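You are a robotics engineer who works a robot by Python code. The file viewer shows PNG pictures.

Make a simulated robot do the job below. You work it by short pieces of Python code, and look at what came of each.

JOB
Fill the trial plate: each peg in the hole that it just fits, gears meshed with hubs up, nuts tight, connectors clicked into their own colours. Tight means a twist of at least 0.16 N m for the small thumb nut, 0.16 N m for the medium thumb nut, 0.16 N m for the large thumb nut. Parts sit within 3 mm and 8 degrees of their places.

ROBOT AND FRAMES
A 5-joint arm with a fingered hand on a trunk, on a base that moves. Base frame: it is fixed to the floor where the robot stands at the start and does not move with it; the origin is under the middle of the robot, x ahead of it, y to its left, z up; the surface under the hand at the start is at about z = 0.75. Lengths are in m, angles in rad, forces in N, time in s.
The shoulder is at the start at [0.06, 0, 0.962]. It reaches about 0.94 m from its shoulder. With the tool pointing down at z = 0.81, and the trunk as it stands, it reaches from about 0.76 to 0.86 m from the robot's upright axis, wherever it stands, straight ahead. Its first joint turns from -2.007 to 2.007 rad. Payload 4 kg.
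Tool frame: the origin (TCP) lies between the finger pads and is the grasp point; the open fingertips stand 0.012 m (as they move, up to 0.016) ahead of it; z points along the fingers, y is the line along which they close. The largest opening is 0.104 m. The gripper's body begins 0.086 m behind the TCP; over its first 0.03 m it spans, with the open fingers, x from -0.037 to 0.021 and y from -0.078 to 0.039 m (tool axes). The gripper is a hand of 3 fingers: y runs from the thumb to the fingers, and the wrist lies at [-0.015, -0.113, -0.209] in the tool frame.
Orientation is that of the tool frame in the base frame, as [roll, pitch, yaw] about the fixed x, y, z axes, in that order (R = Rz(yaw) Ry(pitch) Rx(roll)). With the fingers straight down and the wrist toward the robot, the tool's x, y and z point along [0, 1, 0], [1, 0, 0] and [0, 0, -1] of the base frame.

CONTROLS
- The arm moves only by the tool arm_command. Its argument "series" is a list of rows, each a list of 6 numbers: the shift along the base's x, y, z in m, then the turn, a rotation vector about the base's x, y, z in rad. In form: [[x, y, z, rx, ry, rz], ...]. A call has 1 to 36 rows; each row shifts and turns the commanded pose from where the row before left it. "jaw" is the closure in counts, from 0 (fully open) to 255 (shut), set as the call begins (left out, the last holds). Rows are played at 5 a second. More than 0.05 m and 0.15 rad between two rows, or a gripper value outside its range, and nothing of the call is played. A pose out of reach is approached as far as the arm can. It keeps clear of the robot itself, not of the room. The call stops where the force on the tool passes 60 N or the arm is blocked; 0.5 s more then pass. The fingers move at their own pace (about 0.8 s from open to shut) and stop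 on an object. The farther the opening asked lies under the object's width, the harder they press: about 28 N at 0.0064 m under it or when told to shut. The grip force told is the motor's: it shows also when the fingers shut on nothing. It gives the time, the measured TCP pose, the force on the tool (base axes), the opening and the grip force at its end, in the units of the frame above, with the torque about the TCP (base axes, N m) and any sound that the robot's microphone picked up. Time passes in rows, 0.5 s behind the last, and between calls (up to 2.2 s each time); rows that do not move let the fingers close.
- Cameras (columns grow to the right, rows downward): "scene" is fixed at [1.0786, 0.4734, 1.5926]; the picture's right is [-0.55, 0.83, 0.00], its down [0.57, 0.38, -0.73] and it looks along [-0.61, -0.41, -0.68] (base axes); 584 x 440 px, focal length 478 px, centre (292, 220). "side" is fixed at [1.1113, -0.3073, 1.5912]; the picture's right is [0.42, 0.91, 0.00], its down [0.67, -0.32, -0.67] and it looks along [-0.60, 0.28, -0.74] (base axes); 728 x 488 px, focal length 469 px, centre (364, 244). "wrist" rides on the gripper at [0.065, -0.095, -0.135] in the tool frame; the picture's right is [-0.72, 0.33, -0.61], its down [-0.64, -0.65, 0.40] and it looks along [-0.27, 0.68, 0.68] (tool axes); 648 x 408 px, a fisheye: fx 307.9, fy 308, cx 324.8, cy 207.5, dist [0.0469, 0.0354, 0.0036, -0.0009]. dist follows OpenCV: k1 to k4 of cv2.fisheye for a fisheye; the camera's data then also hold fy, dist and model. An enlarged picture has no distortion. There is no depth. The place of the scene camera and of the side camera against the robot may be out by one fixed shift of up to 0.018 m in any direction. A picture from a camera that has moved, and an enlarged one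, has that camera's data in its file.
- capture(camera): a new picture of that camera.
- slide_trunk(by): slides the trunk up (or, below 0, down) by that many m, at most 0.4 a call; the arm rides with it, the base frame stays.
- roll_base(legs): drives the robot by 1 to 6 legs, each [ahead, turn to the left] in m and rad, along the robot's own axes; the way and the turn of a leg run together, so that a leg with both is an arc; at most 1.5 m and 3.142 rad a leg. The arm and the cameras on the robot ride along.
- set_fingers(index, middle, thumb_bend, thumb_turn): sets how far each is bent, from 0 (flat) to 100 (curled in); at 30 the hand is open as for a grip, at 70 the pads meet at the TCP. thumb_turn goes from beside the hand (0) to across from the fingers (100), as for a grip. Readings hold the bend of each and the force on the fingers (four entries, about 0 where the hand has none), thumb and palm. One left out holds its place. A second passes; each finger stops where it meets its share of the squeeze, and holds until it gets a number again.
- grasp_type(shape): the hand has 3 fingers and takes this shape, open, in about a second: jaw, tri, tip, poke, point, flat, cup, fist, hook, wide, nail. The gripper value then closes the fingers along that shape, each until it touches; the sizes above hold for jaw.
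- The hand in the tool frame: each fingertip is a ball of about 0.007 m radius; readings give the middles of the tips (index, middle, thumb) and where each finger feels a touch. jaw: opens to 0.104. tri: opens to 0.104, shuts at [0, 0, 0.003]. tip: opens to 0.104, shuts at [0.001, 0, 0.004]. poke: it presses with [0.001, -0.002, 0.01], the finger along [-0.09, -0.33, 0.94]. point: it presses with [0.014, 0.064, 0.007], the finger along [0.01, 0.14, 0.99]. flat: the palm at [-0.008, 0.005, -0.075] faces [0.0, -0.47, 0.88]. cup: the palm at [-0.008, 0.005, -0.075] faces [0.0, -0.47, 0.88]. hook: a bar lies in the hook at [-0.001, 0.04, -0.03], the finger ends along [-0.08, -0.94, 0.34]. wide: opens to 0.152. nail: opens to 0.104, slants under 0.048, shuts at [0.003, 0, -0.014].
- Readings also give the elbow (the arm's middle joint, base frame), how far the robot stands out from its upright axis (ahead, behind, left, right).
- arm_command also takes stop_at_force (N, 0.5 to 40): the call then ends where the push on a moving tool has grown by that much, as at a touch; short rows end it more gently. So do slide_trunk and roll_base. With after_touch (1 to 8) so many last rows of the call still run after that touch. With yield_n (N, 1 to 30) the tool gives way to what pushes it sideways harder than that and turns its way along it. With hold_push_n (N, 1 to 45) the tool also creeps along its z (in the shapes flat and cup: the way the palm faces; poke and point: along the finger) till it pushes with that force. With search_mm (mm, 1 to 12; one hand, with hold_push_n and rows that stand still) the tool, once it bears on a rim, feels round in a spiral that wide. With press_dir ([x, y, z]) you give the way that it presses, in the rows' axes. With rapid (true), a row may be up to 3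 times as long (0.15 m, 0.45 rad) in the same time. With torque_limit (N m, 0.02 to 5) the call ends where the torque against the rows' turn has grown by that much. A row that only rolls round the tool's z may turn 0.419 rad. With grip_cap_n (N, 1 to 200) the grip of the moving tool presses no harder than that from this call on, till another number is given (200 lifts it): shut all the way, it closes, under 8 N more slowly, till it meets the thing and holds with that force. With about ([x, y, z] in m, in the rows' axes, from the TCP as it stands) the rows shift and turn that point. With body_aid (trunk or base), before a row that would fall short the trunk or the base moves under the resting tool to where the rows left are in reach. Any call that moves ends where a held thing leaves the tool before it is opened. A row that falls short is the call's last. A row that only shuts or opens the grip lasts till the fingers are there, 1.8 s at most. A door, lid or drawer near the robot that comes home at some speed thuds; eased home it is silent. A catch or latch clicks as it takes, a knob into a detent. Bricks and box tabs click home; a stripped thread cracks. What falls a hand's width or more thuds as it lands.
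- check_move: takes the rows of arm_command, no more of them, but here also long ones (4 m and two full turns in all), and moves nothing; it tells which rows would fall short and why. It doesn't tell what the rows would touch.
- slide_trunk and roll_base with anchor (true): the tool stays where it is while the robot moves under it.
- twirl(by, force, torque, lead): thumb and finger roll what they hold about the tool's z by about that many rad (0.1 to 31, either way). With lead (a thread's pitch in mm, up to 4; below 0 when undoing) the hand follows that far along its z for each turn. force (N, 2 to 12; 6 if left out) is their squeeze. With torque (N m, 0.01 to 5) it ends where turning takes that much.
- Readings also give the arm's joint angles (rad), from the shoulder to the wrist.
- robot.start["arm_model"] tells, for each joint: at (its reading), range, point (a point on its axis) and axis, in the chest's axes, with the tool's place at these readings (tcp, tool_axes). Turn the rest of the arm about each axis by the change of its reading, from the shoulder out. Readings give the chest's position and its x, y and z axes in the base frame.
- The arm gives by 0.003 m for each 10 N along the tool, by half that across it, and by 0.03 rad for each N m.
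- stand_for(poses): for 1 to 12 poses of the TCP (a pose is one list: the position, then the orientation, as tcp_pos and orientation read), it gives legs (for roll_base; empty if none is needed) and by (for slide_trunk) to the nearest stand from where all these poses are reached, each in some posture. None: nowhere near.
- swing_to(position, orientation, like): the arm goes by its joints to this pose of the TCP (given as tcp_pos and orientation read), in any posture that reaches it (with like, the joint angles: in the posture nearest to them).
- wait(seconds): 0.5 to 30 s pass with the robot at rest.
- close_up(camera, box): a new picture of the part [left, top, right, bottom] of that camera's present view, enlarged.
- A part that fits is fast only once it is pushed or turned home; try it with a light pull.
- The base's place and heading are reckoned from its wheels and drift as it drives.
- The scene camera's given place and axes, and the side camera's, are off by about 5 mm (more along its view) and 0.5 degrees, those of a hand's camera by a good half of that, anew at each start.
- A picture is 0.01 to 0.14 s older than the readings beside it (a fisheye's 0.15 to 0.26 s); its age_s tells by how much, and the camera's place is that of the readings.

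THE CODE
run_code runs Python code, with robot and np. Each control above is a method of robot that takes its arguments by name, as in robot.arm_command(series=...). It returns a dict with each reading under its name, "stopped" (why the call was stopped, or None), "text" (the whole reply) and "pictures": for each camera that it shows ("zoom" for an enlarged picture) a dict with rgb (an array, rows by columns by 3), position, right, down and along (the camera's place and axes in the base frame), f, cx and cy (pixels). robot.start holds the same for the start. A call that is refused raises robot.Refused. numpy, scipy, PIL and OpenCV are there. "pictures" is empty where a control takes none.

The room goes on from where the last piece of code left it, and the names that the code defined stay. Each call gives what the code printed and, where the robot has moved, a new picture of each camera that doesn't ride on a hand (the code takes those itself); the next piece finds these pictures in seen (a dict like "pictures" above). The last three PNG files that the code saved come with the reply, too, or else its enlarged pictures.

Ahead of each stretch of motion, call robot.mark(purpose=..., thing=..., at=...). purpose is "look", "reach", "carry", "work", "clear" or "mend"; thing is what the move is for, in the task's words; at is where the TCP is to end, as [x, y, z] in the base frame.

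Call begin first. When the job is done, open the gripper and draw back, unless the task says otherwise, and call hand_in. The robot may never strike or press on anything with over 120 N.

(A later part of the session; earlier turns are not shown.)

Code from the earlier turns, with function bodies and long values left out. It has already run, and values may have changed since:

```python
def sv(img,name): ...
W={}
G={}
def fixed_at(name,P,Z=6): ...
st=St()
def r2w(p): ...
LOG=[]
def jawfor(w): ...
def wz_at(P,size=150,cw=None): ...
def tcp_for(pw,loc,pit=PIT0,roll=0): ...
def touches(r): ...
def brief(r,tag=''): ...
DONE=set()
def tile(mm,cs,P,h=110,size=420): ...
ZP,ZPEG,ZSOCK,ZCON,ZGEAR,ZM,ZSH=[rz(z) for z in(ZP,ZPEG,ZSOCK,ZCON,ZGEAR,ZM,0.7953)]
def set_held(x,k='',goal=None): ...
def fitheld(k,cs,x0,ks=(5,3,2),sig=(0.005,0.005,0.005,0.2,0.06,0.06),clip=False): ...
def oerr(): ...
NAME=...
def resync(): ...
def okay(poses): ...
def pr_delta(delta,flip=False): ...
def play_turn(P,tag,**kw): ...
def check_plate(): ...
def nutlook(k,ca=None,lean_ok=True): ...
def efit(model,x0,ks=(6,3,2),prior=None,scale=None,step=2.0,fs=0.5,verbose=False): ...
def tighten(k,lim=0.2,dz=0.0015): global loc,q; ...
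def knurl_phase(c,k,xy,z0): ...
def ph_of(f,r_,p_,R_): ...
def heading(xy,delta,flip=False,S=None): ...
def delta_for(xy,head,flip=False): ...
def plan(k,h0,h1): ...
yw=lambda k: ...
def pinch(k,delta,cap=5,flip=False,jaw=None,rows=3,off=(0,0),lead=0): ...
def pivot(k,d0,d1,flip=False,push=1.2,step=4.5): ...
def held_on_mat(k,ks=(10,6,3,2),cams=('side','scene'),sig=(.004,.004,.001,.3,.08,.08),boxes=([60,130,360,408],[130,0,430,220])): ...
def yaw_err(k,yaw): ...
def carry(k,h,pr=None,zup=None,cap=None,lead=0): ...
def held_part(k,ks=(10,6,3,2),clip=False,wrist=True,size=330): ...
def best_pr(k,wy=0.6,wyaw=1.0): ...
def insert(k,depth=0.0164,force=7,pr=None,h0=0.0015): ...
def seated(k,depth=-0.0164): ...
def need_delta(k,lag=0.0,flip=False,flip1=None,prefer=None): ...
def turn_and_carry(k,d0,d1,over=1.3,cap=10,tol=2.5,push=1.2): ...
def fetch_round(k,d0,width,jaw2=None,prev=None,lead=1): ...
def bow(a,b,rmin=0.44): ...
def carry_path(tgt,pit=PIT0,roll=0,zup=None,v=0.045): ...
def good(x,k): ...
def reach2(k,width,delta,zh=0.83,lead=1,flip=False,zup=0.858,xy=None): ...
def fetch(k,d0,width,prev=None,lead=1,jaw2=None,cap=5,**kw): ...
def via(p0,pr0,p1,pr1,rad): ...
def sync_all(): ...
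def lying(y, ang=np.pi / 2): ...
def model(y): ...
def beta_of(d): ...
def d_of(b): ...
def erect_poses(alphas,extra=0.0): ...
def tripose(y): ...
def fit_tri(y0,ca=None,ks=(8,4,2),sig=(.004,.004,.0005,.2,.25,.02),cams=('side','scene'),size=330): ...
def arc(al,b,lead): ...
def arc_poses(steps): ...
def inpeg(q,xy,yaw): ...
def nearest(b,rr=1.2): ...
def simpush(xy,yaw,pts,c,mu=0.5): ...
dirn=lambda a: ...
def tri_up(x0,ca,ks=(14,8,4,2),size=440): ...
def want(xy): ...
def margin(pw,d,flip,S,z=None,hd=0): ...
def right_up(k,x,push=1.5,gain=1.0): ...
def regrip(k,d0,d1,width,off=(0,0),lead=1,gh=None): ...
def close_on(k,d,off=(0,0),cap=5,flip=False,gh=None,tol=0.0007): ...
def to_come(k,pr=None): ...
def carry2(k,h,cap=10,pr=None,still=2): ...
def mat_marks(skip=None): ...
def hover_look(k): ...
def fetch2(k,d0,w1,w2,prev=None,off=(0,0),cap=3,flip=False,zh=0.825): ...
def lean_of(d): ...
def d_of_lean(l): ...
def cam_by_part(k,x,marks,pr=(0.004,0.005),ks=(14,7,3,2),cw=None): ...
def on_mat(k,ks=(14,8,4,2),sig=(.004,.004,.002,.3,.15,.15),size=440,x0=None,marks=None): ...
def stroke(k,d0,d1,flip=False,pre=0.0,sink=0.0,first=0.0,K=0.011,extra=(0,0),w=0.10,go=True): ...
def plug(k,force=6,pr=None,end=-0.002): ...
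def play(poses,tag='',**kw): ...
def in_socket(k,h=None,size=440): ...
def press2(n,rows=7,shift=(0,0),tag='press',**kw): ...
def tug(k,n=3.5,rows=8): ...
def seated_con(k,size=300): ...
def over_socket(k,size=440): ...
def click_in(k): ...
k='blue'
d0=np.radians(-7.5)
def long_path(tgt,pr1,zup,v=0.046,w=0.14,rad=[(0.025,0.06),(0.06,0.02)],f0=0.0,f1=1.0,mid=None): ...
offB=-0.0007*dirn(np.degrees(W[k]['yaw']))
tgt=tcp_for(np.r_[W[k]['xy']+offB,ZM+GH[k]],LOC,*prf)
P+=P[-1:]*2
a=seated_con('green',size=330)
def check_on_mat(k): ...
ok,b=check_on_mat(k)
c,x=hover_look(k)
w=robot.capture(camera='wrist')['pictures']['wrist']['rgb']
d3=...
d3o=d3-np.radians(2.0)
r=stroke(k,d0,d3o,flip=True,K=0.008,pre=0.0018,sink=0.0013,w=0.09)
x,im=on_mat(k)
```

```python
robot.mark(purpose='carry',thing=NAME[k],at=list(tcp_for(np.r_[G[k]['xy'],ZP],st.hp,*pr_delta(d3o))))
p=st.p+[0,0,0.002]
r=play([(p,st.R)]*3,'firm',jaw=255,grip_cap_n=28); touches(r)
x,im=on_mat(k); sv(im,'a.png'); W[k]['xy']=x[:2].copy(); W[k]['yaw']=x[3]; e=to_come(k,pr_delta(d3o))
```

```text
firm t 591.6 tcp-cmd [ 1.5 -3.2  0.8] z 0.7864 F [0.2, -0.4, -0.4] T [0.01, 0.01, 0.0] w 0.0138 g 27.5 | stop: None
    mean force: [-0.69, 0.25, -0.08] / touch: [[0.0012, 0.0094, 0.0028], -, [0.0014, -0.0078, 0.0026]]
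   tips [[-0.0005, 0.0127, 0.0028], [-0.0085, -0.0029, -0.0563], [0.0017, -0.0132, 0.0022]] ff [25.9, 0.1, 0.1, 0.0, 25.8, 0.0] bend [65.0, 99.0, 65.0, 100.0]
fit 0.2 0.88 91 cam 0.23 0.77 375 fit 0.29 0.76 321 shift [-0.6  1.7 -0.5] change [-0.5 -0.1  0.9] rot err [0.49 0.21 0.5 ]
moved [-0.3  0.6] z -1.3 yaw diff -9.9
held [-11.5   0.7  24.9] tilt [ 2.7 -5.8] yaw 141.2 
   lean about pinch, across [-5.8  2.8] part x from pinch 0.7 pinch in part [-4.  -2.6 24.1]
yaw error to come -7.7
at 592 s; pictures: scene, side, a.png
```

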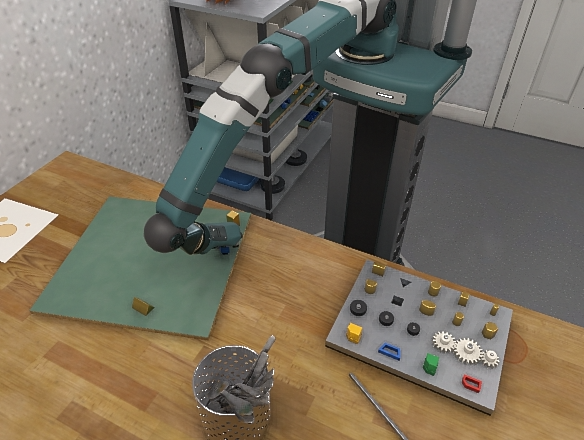

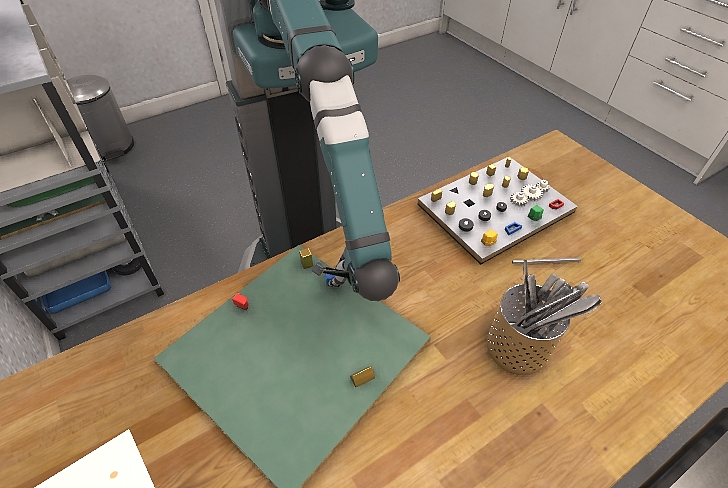

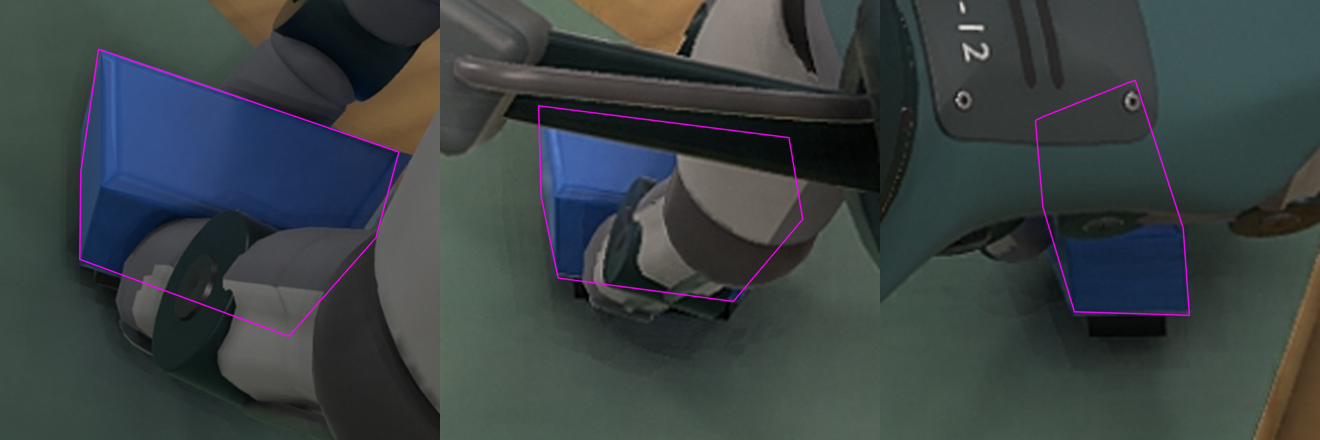

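```python
x0=np.r_[x[:2]+[0.0003,-0.0006],ZM+0.0003,np.radians(143),0,0]
x,im=on_mat(k,x0=x0,ks=(6,4,3,2),sig=(.002,.002,.0004,.2,.02,.02)); sv(im,'a.png'); W[k]['xy']=x[:2].copy(); W[k]['yaw']=x[3]; e=to_come(k,pr_delta(d3o))
mid=x[:3]+[0,0,0.018]; c=wz_at(mid,125,st.ca)
x1,i,mm=fitheld(k,[c],x,ks=(6,3,2),sig=(.002,.002,.002,.2,.1,.1)); print(((x1-x)[:3]*1000).round(1),np.degrees(x1[3:]).round(1)); sv(tile(mm,[c],mid,h=120,size=500),'b.png')
```

```text
fit 0.3 0.88 90 locate 0.11 1.0 244 fit 0.28 0.92 292 shift [-0.1  1.9 -0.2] change [0.5 0.2 0.3] rot err [0.52 0.09 0.38]
moved [-0.5 -1. ] z 0.6 yaw diff 2.4
held [-9.6 -0.5 23.4] tilt [-1.1 -1.2] yaw 145.4 
   lean about pinch, across [0.1 1.7] part x from pinch 5.0 pinch in part [-2.4 -0.8 22.1]
yaw error to come -3.4
fit 0.16 0.94 270 [-0.9 -0.4  0.1] [147.7  -2.8   1.8]
at 592 s; pictures: a.png, b.png
```

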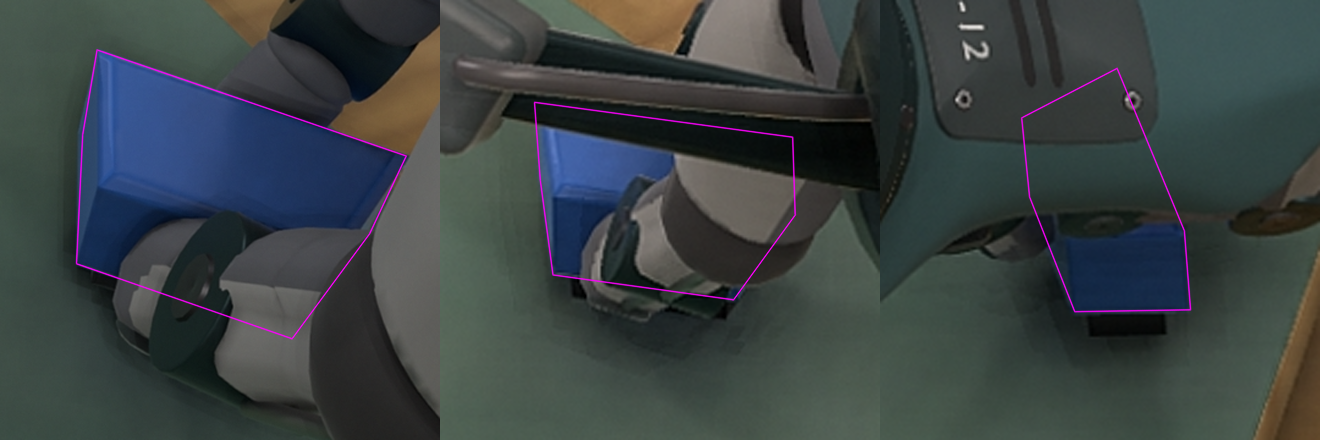

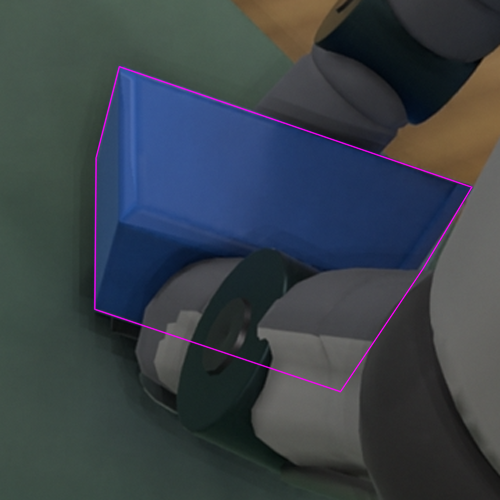

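```python
def carry_round(k,pr1,h=0.018,zup=0.862,cap=28,mid=None):
    tgt=tcp_for(np.r_[G[k]['xy'],ZP+h],st.hp,*pr1)
    P=long_path(tgt,pr1,zup,rad=[(0.03,0.06),(0.07,0.028)],mid=mid); P+=P[-1:]*2; print(len(P),'rows; lowest point of the part on the way',np.round([ (r2w(p+R@st.hp)[2]-ZP)*1000 for p,R in P[::2]]))
    if not okay(P): return None
    robot.mark(purpose='carry',thing=NAME[k],at=list(tgt-[0,0,h]))
    r=play(P,'carry'); touches(r); return r
if carry_round(k,pr_delta(d3o+np.radians(2))):
    x,ok=over_socket(k)
```

```text
29 rows; lowest point of the part on the way [-3. 58. 65. 67. 69. 70. 70. 69. 68. 66. 64. 63. 35. 18. 18.]
carry t 597.5 tcp-cmd [ 0.6 -1.4  0.3] z 0.817 F [0.9, -0.2, -0.2] T [0.02, 0.02, 0.0] w 0.0134 g 27.9 | stop: None
    mean force: [-0.02, 0.3, -0.16] / touch: [[0.0001, 0.0095, 0.0034], -, [0.0006, -0.0081, 0.0028]]
   tips [[-0.0005, 0.0127, 0.0028], [-0.0085, -0.0021, -0.0593], [-0.0005, -0.013, 0.0021]] ff [26.5, 0.0, 0.0, 0.0, 26.6, 0.1] bend [65.0, 100.0, 65.0, 100.0]
locate 0.7 0.62 751 shift [-1.3  1.5 -0. ] change [-1.3 -0.4  0.2] rot err [-0.43 -0.24  0.29]
fit 0.24 0.82 380 held [-9.8 -1.5 23.2] tilt [-0.   4.2] yaw 6.8 ('off', array([0.3, 0.1]), 'h', np.float64(17.9))
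yaw error -1.0
fit 0.16 0.96 168 held [-10.1  -1.4  22.4] tilt [-1.1  5.1] yaw 7.0 ('off', array([ 0.3, -0.6]), 'h', np.float64(18.5))
yaw error -0.8
held [-10.   -1.4  22.8] tilt [-0.3  4.5] yaw 6.9 ('off', array([ 0.3, -0.2]), 'h', np.float64(18.2))
ok
at 598 s; pictures: scene, side, a.png, b.png
```

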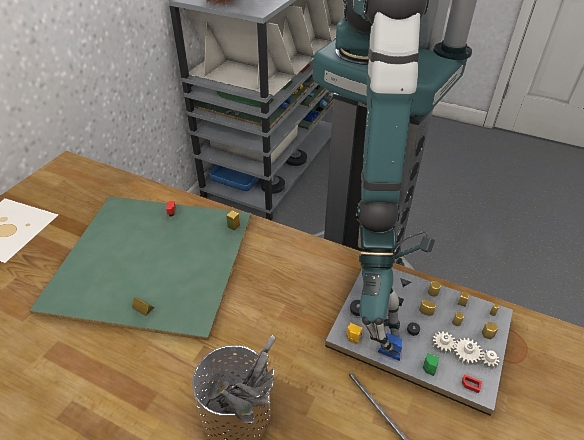

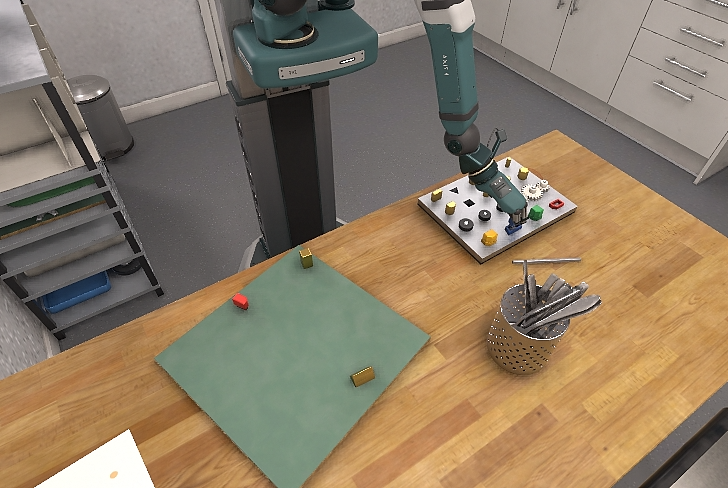

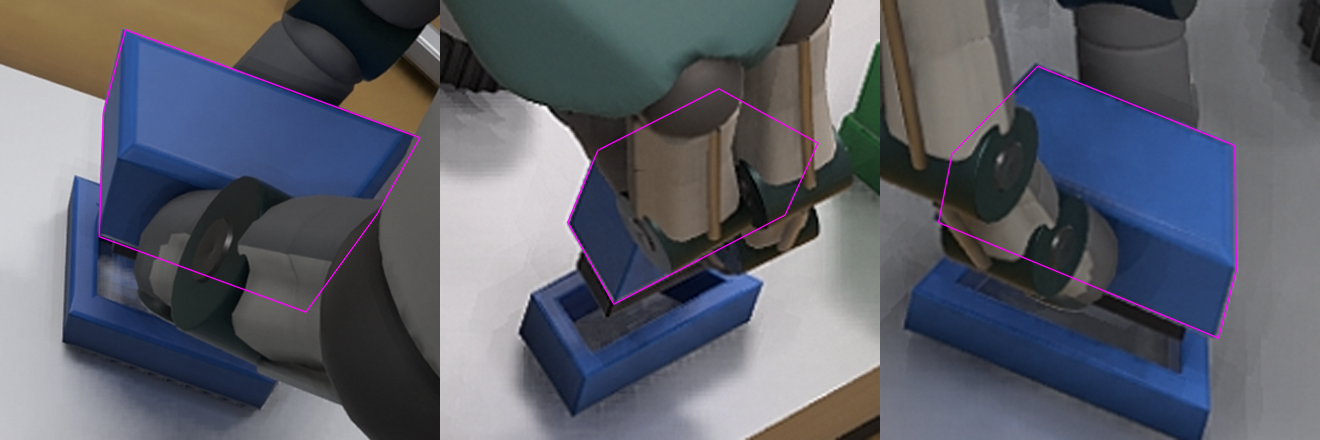

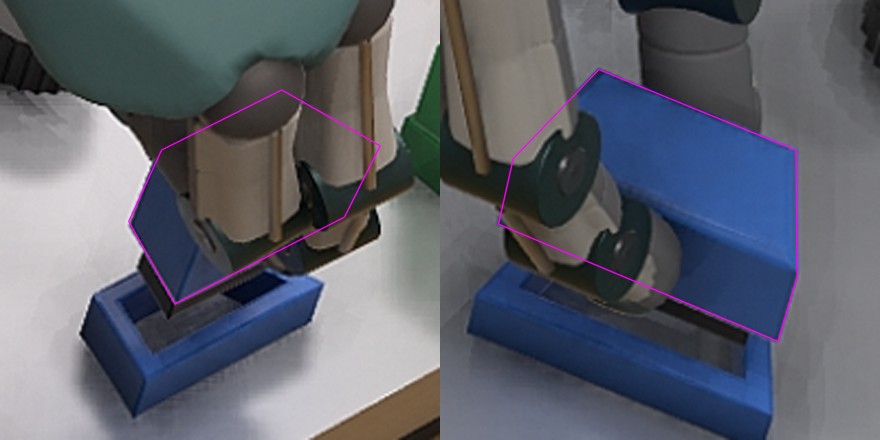

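```python
print(click_in(k))
```

```text
left: lean about pinch, across, yaw [0.9 0.2 0.4]
plug t 600.0 tcp-cmd [ 1.9 -1.9  0.3] z 0.8085 F [-0.6, 0.4, 2.2] T [-0.01, -0.01, -0.01] w 0.0134 g 27.7 | stop: stopped in row 10: the force on the tool changed by as much as was asked; the commanded pose now lies on the row's line, as far along as the tool got
    touch: [[-0.0002, 0.0094, 0.003], -, [0.0007, -0.0079, 0.0023]] / stopped in row 10: the force on the tool changed by as much as was asked; the commanded pose now lies on the row's line, as far along as the tool got
   tips [[-0.0005, 0.0127, 0.0028], [-0.0085, -0.0021, -0.0593], [-0.0005, -0.013, 0.0021]] ff [26.7, 0.0, 0.0, 0.0, 27.0, 0.0] bend [65.0, 100.0, 65.0, 100.0]
   foot at 9.7
ON THE RIM?
fit 0.14 0.99 170 9.7 | 
 blue foot 9.7 off [ 0.6 -0.4] tilt [-0.4  1. ]
False
at 600 s; pictures: scene, side, a.png
```

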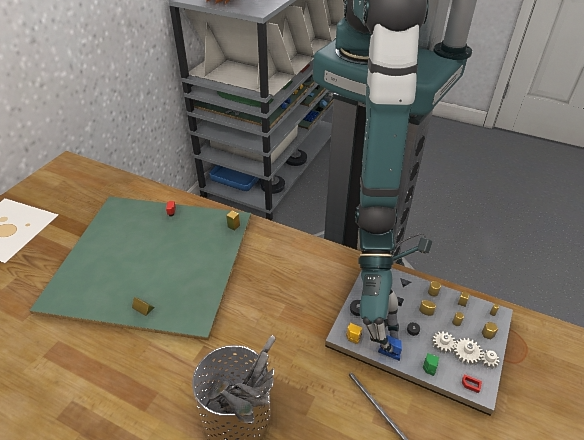

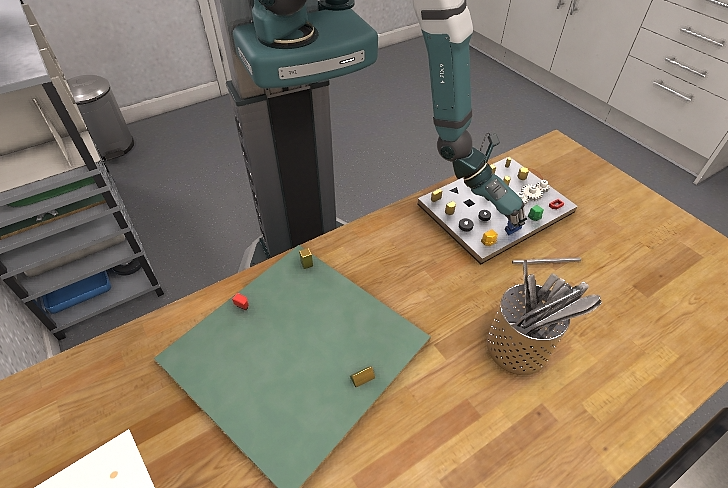

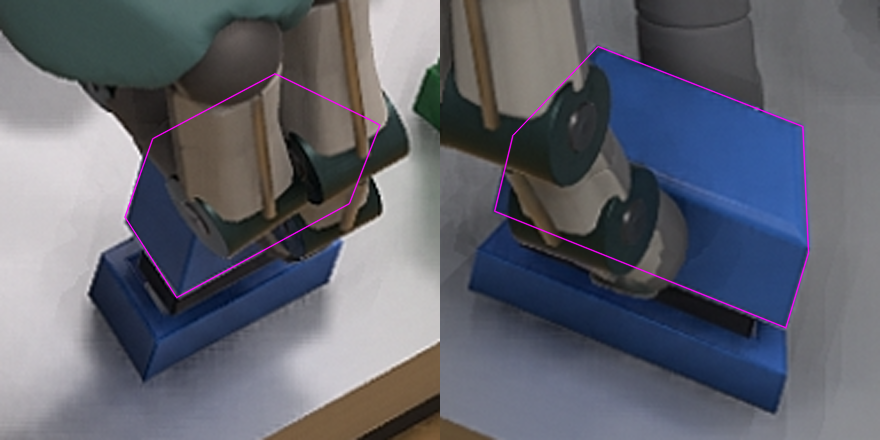

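```python
xw,im=held_part(k,ks=(6,3,2),size=440); sv(im,'a.png')
x2,im2=held_part(k,ks=(6,3,2),wrist=False,size=440)
ims=[]
for n in('side','scene'):
    c=fixed_at(n,np.r_[G[k]['xy'],ZSOCK]); ims.append(tile([],[c],np.r_[G[k]['xy'],ZSOCK],h=90,size=660))
sv(np.hstack(ims),'b.png')
```

```text
locate 0.72 0.63 778 shift [-1.9  1.8  0.3] change [-0.5  0.3  0.3] rot err [-0.47 -0.35  0.38]
fit 0.24 0.86 382 held [-9.8 -0.4 23.4] tilt [ 0.8 -2.7] yaw 8.0 ('off', array([1.6, 0.2]), 'h', np.float64(9.1))
yaw error 0.2
fit 0.15 0.96 169 held [-10.2  -1.2  22.3] tilt [-0.9  0.8] yaw 8.5 ('off', array([ 0.8, -0.7]), 'h', np.float64(9.8))
yaw error 0.7
at 600 s; pictures: a.png, b.png
```

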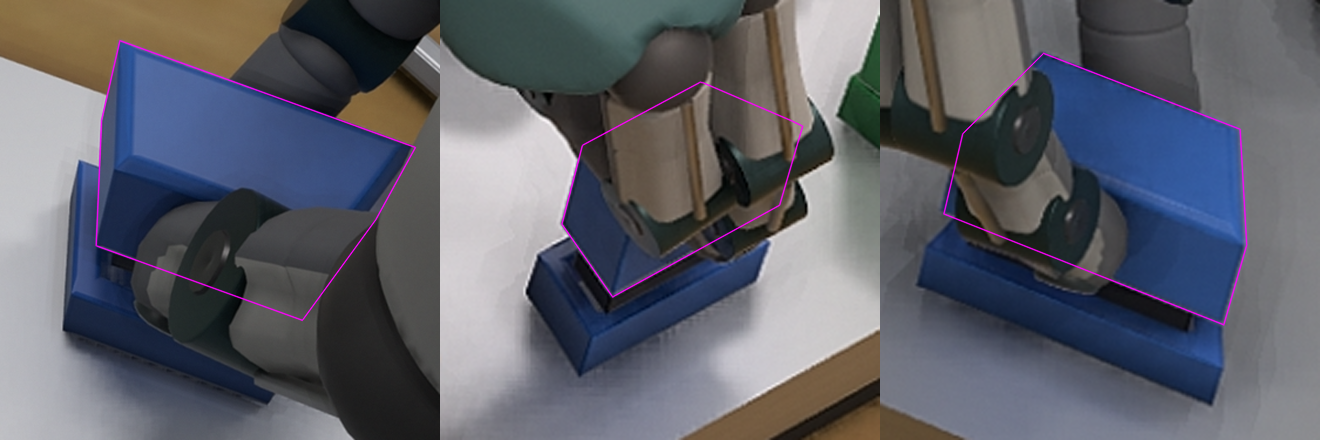

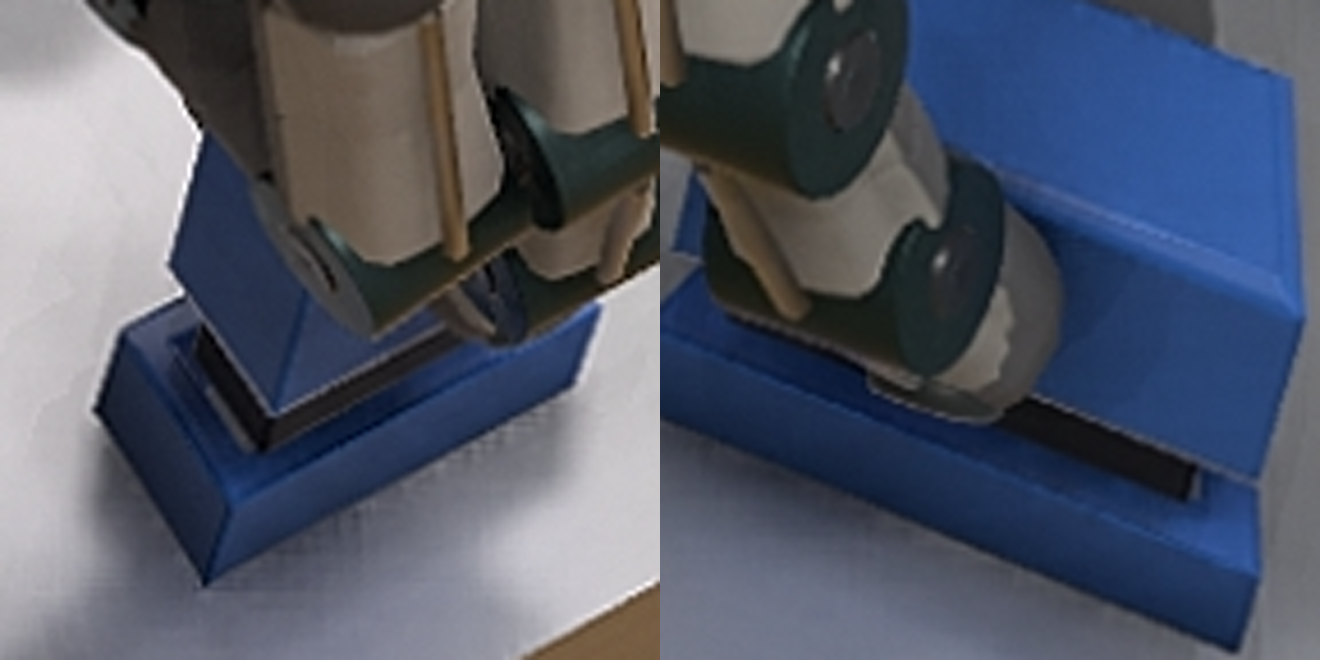

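```python
set_held((xw+x2)/2,goal=G[k]['xy'])
robot.mark(purpose='work',thing=NAME[k],at=list(st.p-[0.001,0,0.0097]))
z0=st.r['tcp_pos'][2]; r=press2(4,rows=6,shift=(-0.0015,0.0))
print('sank',round((z0-r['tcp_pos'][2])*1000,1))
if z0-r['tcp_pos'][2]>0.0022:
    r=press2(20,rows=8,shift=(-0.0003,-0.0002)); touches(r)
    if 'snap' in r['text']: r=tug(k)
x,im=in_socket(k); sv(im,'a.png')
```

```text
held [-10.   -0.8  22.8] tilt [-0.1 -0.9] yaw 8.3 ('off', array([ 1.2, -0.2]), 'h', np.float64(9.4))
press t 601.4 tcp-cmd [ 0.7 -2.4 -1.3] z 0.8069 F [-0.1, -0.5, 2.7] T [-0.01, 0.0, -0.02] w 0.0131 g 27.7 | stop: None
    mean force: [-0.16, -0.25, 1.93] / touch: [[0.0001, 0.01, 0.003], -, [0.0003, -0.0075, 0.0037]]
   foot at 8.1
sank 1.6
fit 0.28 0.79 125 -2.8 | fit 0.17 1.0 172 7.6 | fit 0.19 0.99 169 7.6 | 
 blue foot 7.6 off [-0.8 -0.3] tilt [ 0.2 -0. ]
at 601 s; pictures: scene, side, a.png
```

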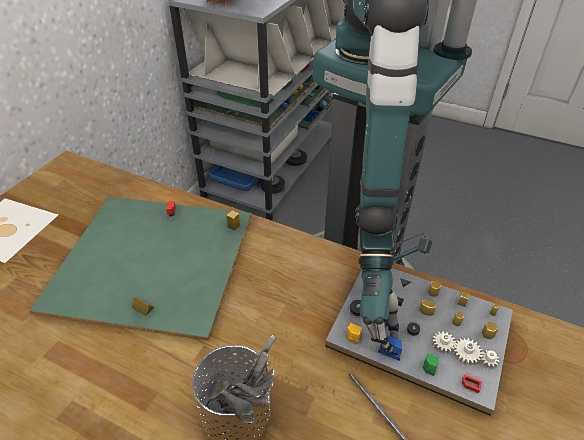

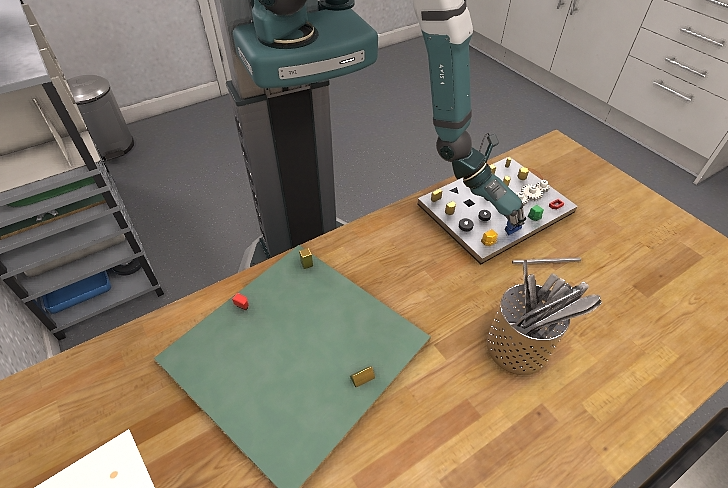

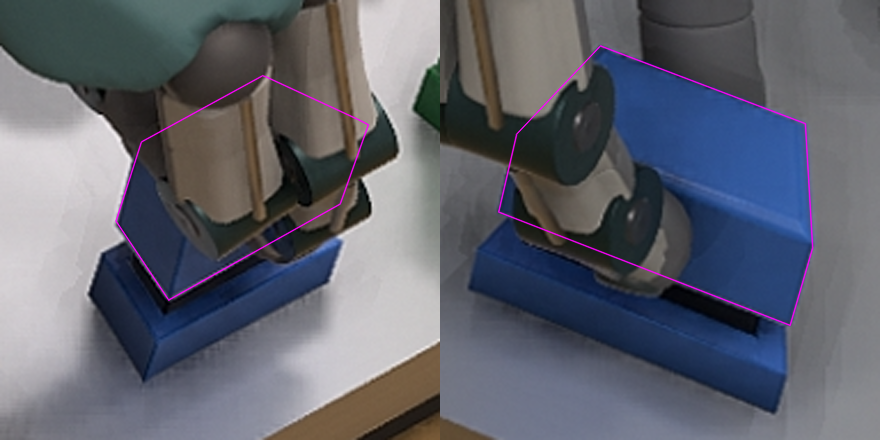

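```python
r=press2(20,rows=9,shift=(-0.0004,-0.0002)); touches(r)
if 'snap' in r['text']: r=tug(k)
x,im=in_socket(k); sv(im,'a.png')
```

```text
press t 603.6 tcp-cmd [ 1.2 -1.4 -9.6] z 0.7973 F [-0.7, -1.7, 18.4] T [0.01, 0.06, 0.04] w 0.0151 g 28.4 | stop: None
    mean force: [0.19, -0.83, 14.88] / touch: [[0.0013, 0.0111, 0.0034], -, [0.0021, -0.0069, 0.0025]] / heard: snap
   foot at -1.5
   tips [[0.0029, 0.0138, 0.0043], [-0.0085, -0.0021, -0.0593], [0.0023, -0.0122, 0.0021]] ff [29.8, 0.1, 0.0, 0.0, 30.1, 0.1] bend [64.0, 100.0, 65.0, 100.0]
pull t 605.6 tcp-cmd [ 2.1 -2.9  2.5] z 0.7998 F [0.3, -1.9, -0.8] T [-0.01, 0.0, 0.04] w 0.0134 g 28.2 | stop: None
    mean force: [0.73, -0.98, -2.7] / touch: [[0.0007, 0.0111, 0.0032], -, [0.0006, -0.007, 0.002]]
   rose 2.5
fit 0.23 0.79 133 1.0 | fit 0.24 0.82 133 1.1 | fit 0.28 0.95 133 1.4 | 
 blue foot 1.4 off [-0.7 -0.1] tilt [0.  1.9]
at 606 s; pictures: scene, side, a.png
```

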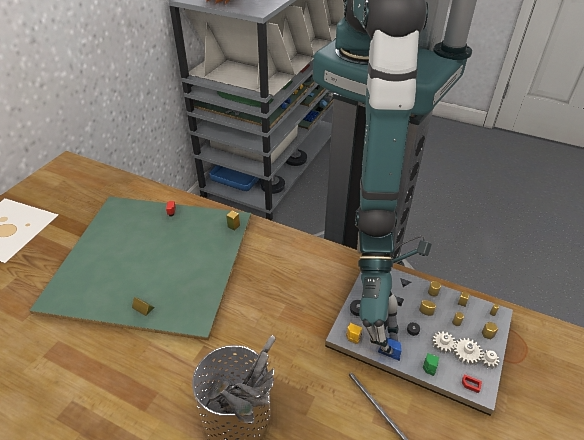

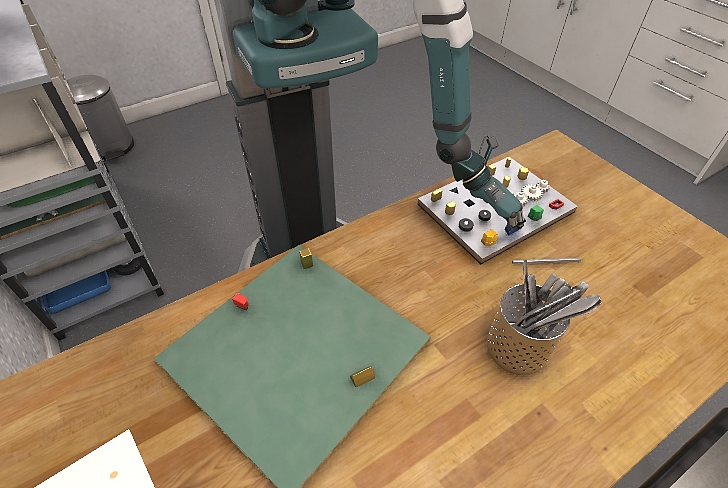

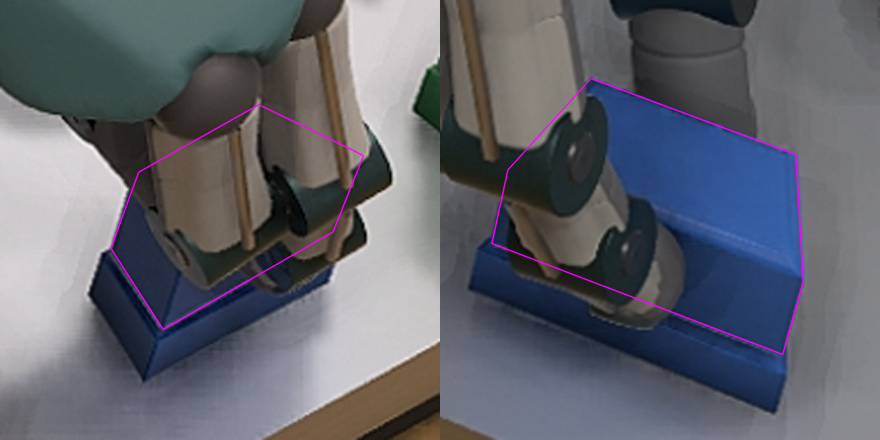

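```python
rows=[]
for n in('side','scene'):
    ims=[]
    for q in('yellow','blue','green'):
        P_=np.r_[G[q]['xy'],ZSOCK+0.003]; c=fixed_at(n,P_); ims.append(tile([],[c],P_,h=110,size=480))
    rows.append(np.hstack(ims))
sv(np.vstack(rows),'a.png')
a=seated_con('blue',size=440); DONE.discard('blue'); sv(a,'b.png'); print(st.r['text'][:600])
```

```text
blue fit 0.11 1.0 87 off [-0.3 -0.2] foot 0.7 yaw 1.0
time: 605.6
tcp_pos: [0.5531, 0.3485, 0.7998]
orientation: [3.048, -0.474, 1.67]
contact_force: [0.3, -1.9, -0.8]
mean force: [0.73, -0.98, -2.7]
ft_torque: [-0.01, 0.0, 0.04]
gripper_width: 0.0134
grasp_force: 28.2
shape: tip
bend: [64.0, 100.0, 65.0, 100.0]
finger forces: [26.8, 0.0, 0.0, 0.1, 26.6, 0.0]
fingertips: [[0.0008, 0.0146, 0.0039], [-0.0085, -0.0021, -0.0593], [0.0002, -0.0122, 0.0021]]
touch: [[0.0007, 0.0111, 0.0032], -, [0.0006, -0.007, 0.002]]
joint angles: [-0.562, 1.173, 0.0, 1.758, 0.0, -0.644, 0.651]
elbow: [0.3382, 0.1741, 1.3063]
joints allow a turn about the tool's z of
at 606 s; pictures: a.png, b.png
```

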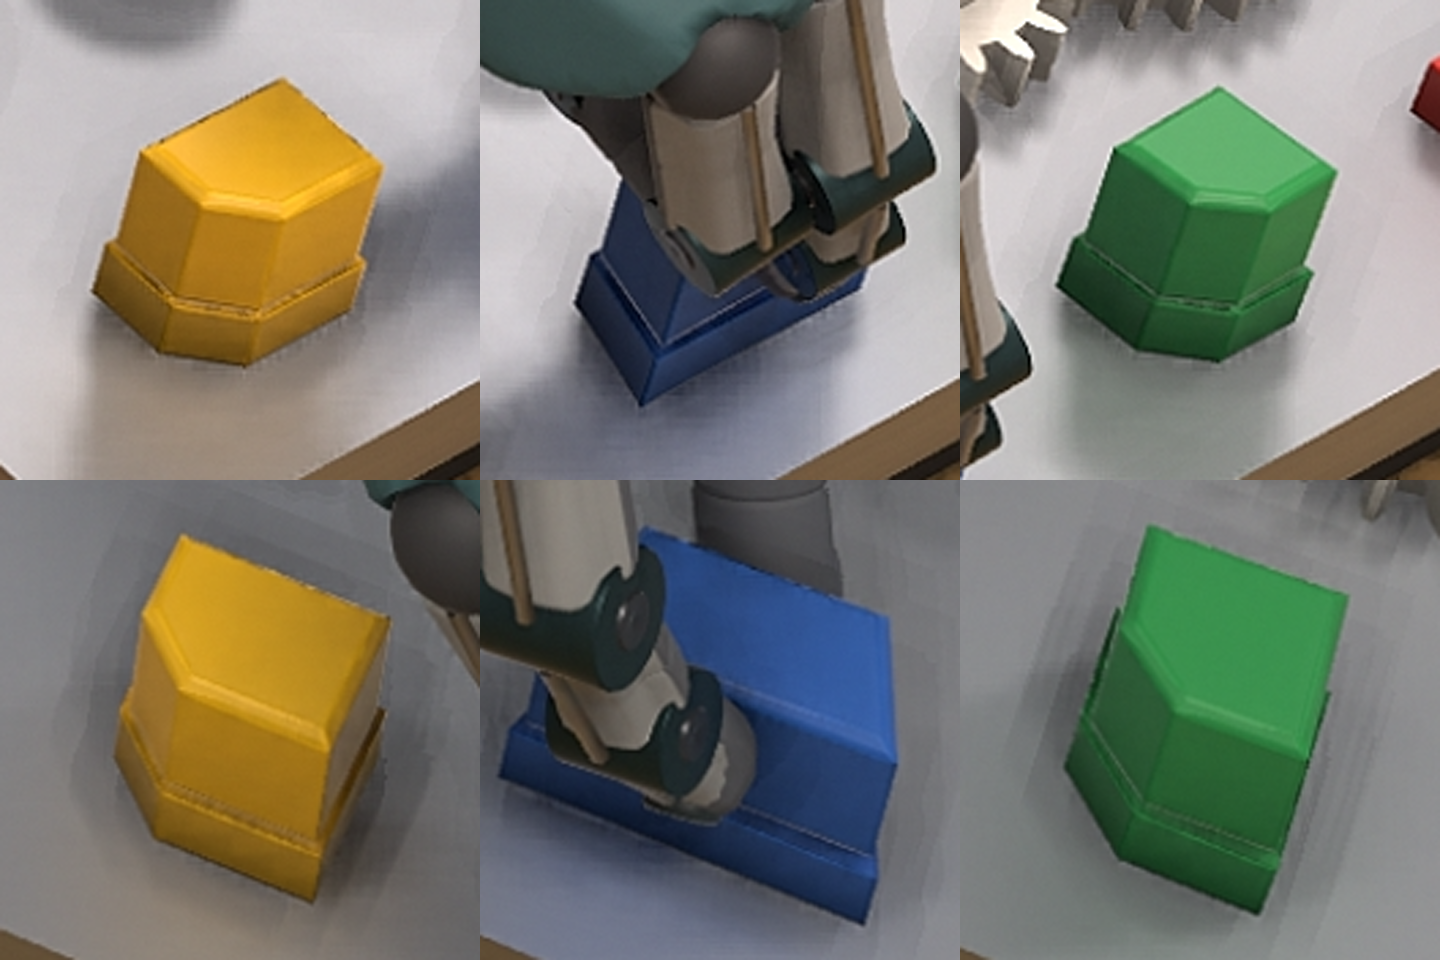

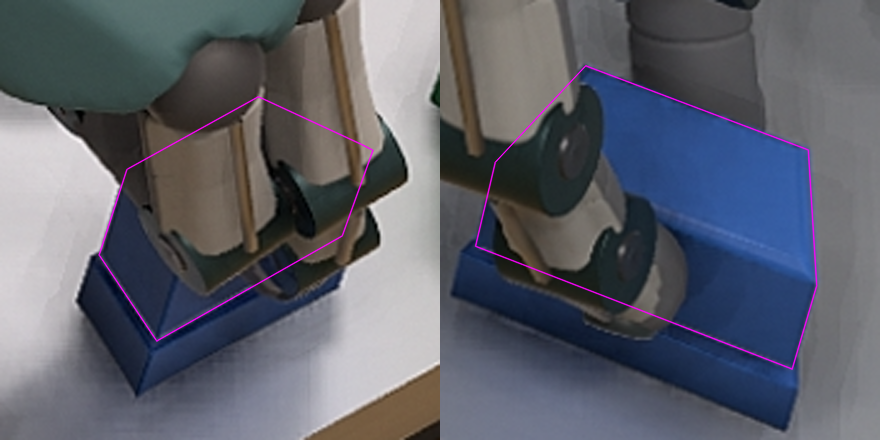

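```python
r=tug(k,n=3,rows=6); print(r['text'][-250:])
x,im=in_socket(k); sv(im,'a.png')
```

```text
pull t 607.0 tcp-cmd [ 2.  -2.7  0.4] z 0.8002 F [2.5, -1.4, -3.4] T [-0.03, -0.03, 0.05] w 0.013 g 27.7 | stop: None
    mean force: [2.19, -1.7, -2.61] / touch: [[-0.0005, 0.0114, 0.0023], -, [0.0013, -0.0066, 0.0033]]
   rose 0.4

trunk travel left (down, up): [-0.725, 0.265]
robot x, y, heading: [0.0025, 0.0001, -0.003]
stands out: [0.592, 0.286, 0.362, 0.326]
chest position: [0.0008, -0.0, 1.2122]
chest axes: [[1.0, 0.0, -0.0005], [0.0, 1.0, -0.0002], [0.0005, 0.0002, 1.0]]
fit 0.19 0.78 135 0.9 | fit 0.21 0.78 134 1.0 | fit 0.26 0.91 134 1.2 | 
 blue foot 1.2 off [-0.7 -0.1] tilt [0.1 1.4]
at 607 s; pictures: scene, side, a.png
```

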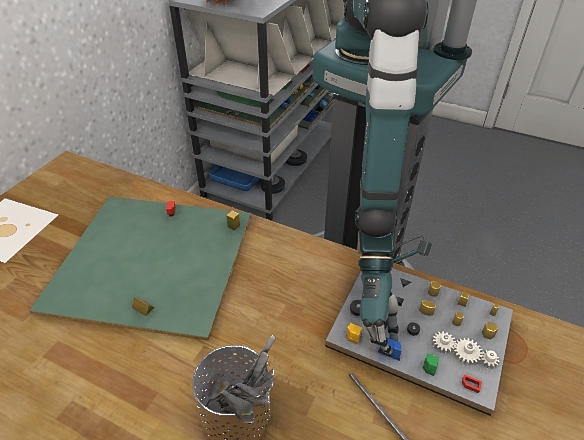

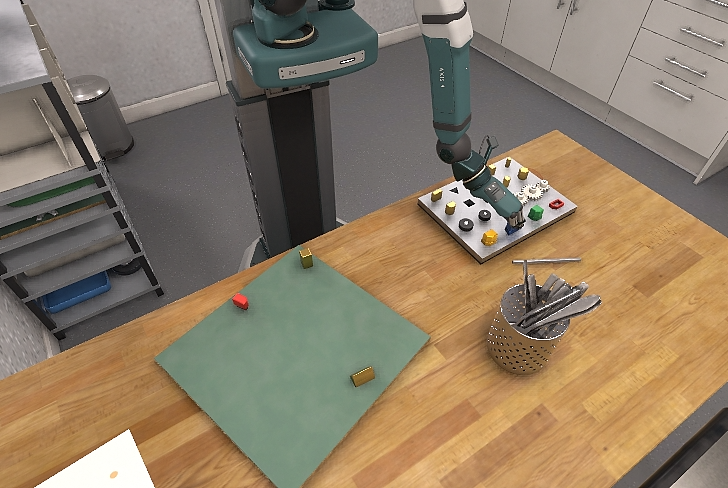

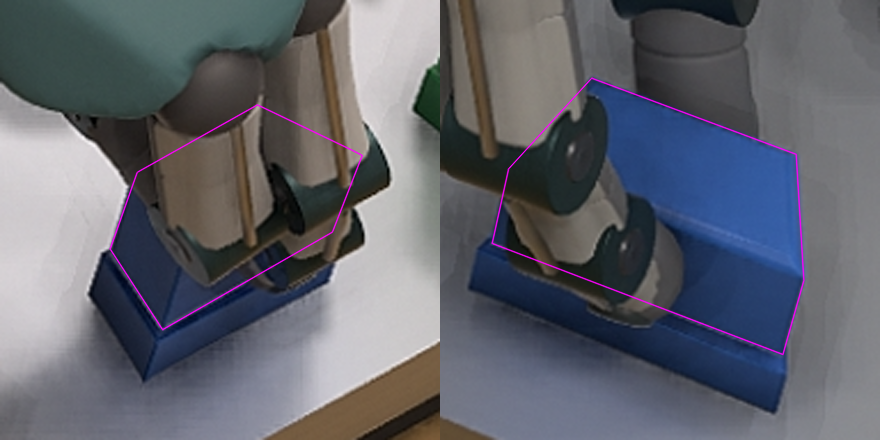

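```python
robot.mark(purpose='work',thing=NAME[k],at=list(st.p-[0,0,0.001]))
r=press2(23,rows=8,shift=(0.0003,-0.0004)); touches(r)
x,im=in_socket(k); sv(im,'a.png'); a=seated_con('blue',size=440); DONE.discard('blue'); sv(a,'b.png')
```

```text
press t 608.8 tcp-cmd [ 3.  -1.8 -3.3] z 0.7969 F [-0.8, -4.6, 22.3] T [0.0, 0.03, 0.08] w 0.0141 g 28.0 | stop: None
    mean force: [0.01, -4.15, 20.54] / touch: [[-0.0002, 0.0115, 0.003], -, [0.002, -0.007, 0.0023]]
   foot at -1.9
   tips [[0.0006, 0.014, 0.0031], [-0.0085, -0.0021, -0.0593], [0.0021, -0.0118, 0.0023]] ff [30.5, 0.0, 0.0, 0.0, 30.8, 0.0] bend [64.0, 100.0, 65.0, 100.0]
fit 0.09 0.92 106 -0.5 | fit 0.09 0.92 107 -0.5 | fit 0.09 0.92 106 -0.5 | 
 blue foot -0.5 off [-0.2  0.1] tilt [0.1 0.2]
blue fit 0.09 1.0 86 off [-0.2  0. ] foot -0.6 yaw -0.4
at 609 s; pictures: scene, side, a.png, b.png
```

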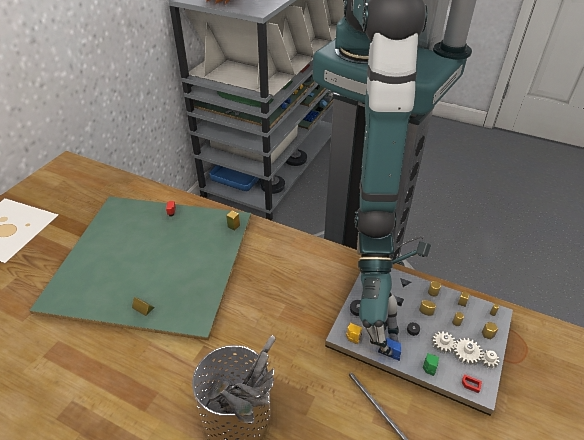

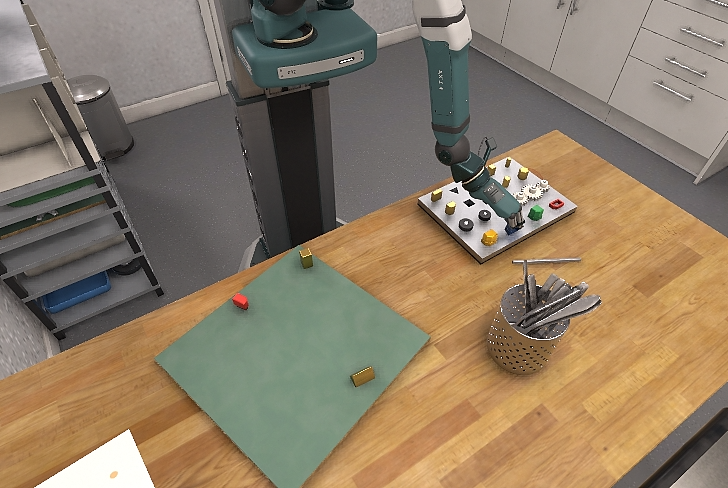

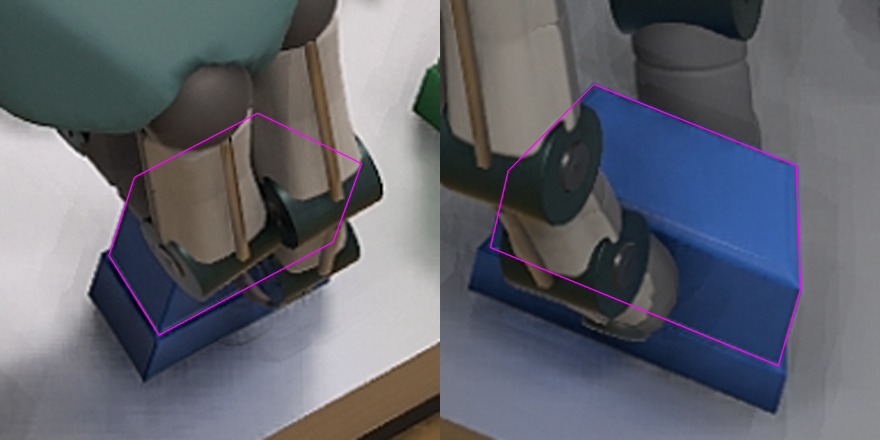

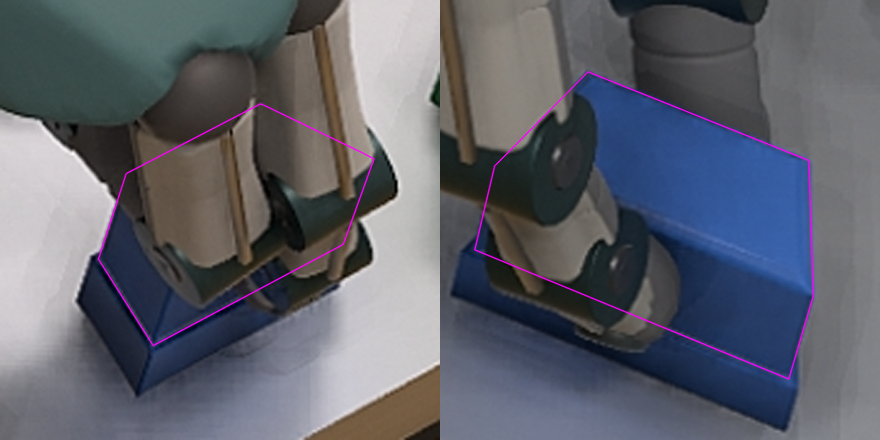

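```python
p=st.p.copy(); P=[(p+[0.0002,-0.0001,z],st.R) for z in(0.002,0.004,0.0052,0.0052)]
r=play(P,'unload'); st.p=np.r_[st.p[:2],r['tcp_pos'][2]]; print(r.get('mean force'))
r=tug(k,n=4,rows=8)
x,im=in_socket(k); sv(im,'a.png')
```

```text
unload t 609.7 tcp-cmd [ 0.5 -0.6 -4.5] z 0.7976 F [2.0, -3.3, 13.3] T [0.03, -0.02, 0.07] w 0.0141 g 28.1 | stop: None
    touch: [[-0.0002, 0.0114, 0.0036], -, [0.0012, -0.007, 0.0019]]
None
pull t 611.5 tcp-cmd [ 0.5 -1.4  3. ] z 0.8006 F [1.4, 0.8, -3.7] T [0.03, -0.05, 0.04] w 0.0132 g 28.0 | stop: None
    mean force: [2.29, -0.04, -3.62] / touch: [[0.0002, 0.0118, 0.0026], -, [0.0011, -0.0068, 0.0035]]
   rose 3.0
fit 0.32 0.95 132 0.5 | fit 0.32 0.94 132 0.6 | fit 0.32 0.95 132 0.7 | 
 blue foot 0.5 off [-0.8 -0.1] tilt [-0.2  1.1]
at 612 s; pictures: scene, side, a.png
```

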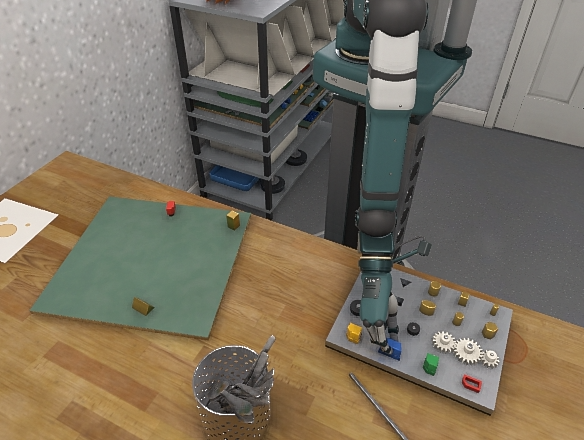

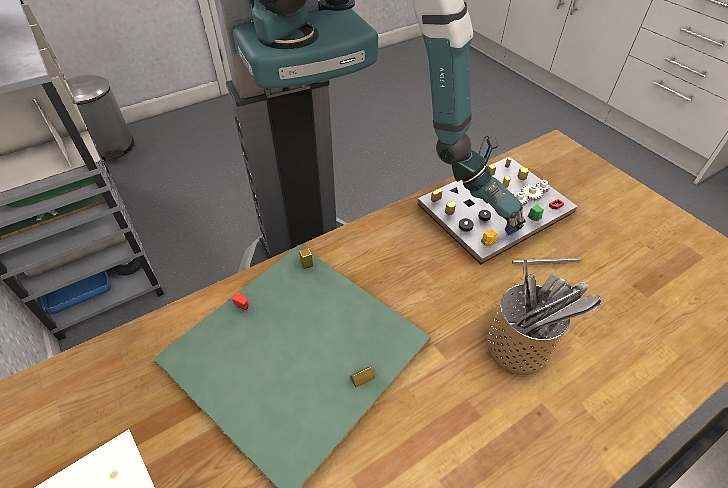

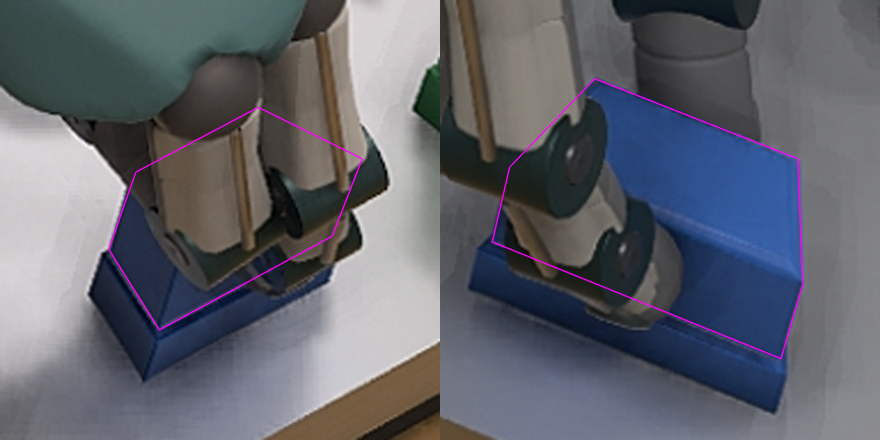

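```python
def tug(k,n=3.5,rows=8,shift=(0,0)):
    z0=st.r['tcp_pos'][2]; robot.mark(purpose='work',thing=NAME[k],at=list(st.p))
    r=robot.arm_command(series=[[shift[0]/2,shift[1]/2,0,0,0,0]]*2+[[0]*6]*(rows-2),hold_push_n=n,press_dir=[0,0,1]); st.r=r; brief(r,'pull')
    LOG.append(('pull',{k:v for k,v in r.items() if k!='pictures'},st.p.copy(),st.R.copy())); st.p=np.r_[st.p[:2]+shift,r['tcp_pos'][2]]
    print('   rose',round((r['tcp_pos'][2]-z0)*1000,1)); return r
r=tug(k,n=4,rows=8,shift=(0.001,0.0))
x,im=in_socket(k); sv(im,'a.png')
```

```text
pull t 613.5 tcp-cmd [ 0.8 -1.2  0.1] z 0.8007 F [-1.4, -2.3, -3.1] T [-0.02, -0.04, -0.03] w 0.0133 g 27.8 | stop: None
    mean force: [-0.42, -1.29, -4.22] / touch: [[0.0001, 0.0107, 0.0032], -, [0.0017, -0.0081, 0.0023]]
   rose 0.1
fit 0.24 0.89 131 0.2 | fit 0.25 0.89 131 0.3 | fit 0.27 0.9 131 0.3 | 
 blue foot 0.3 off [-0.7 -0.1] tilt [-0.2  0.8]
at 614 s; pictures: scene, side, a.png
```

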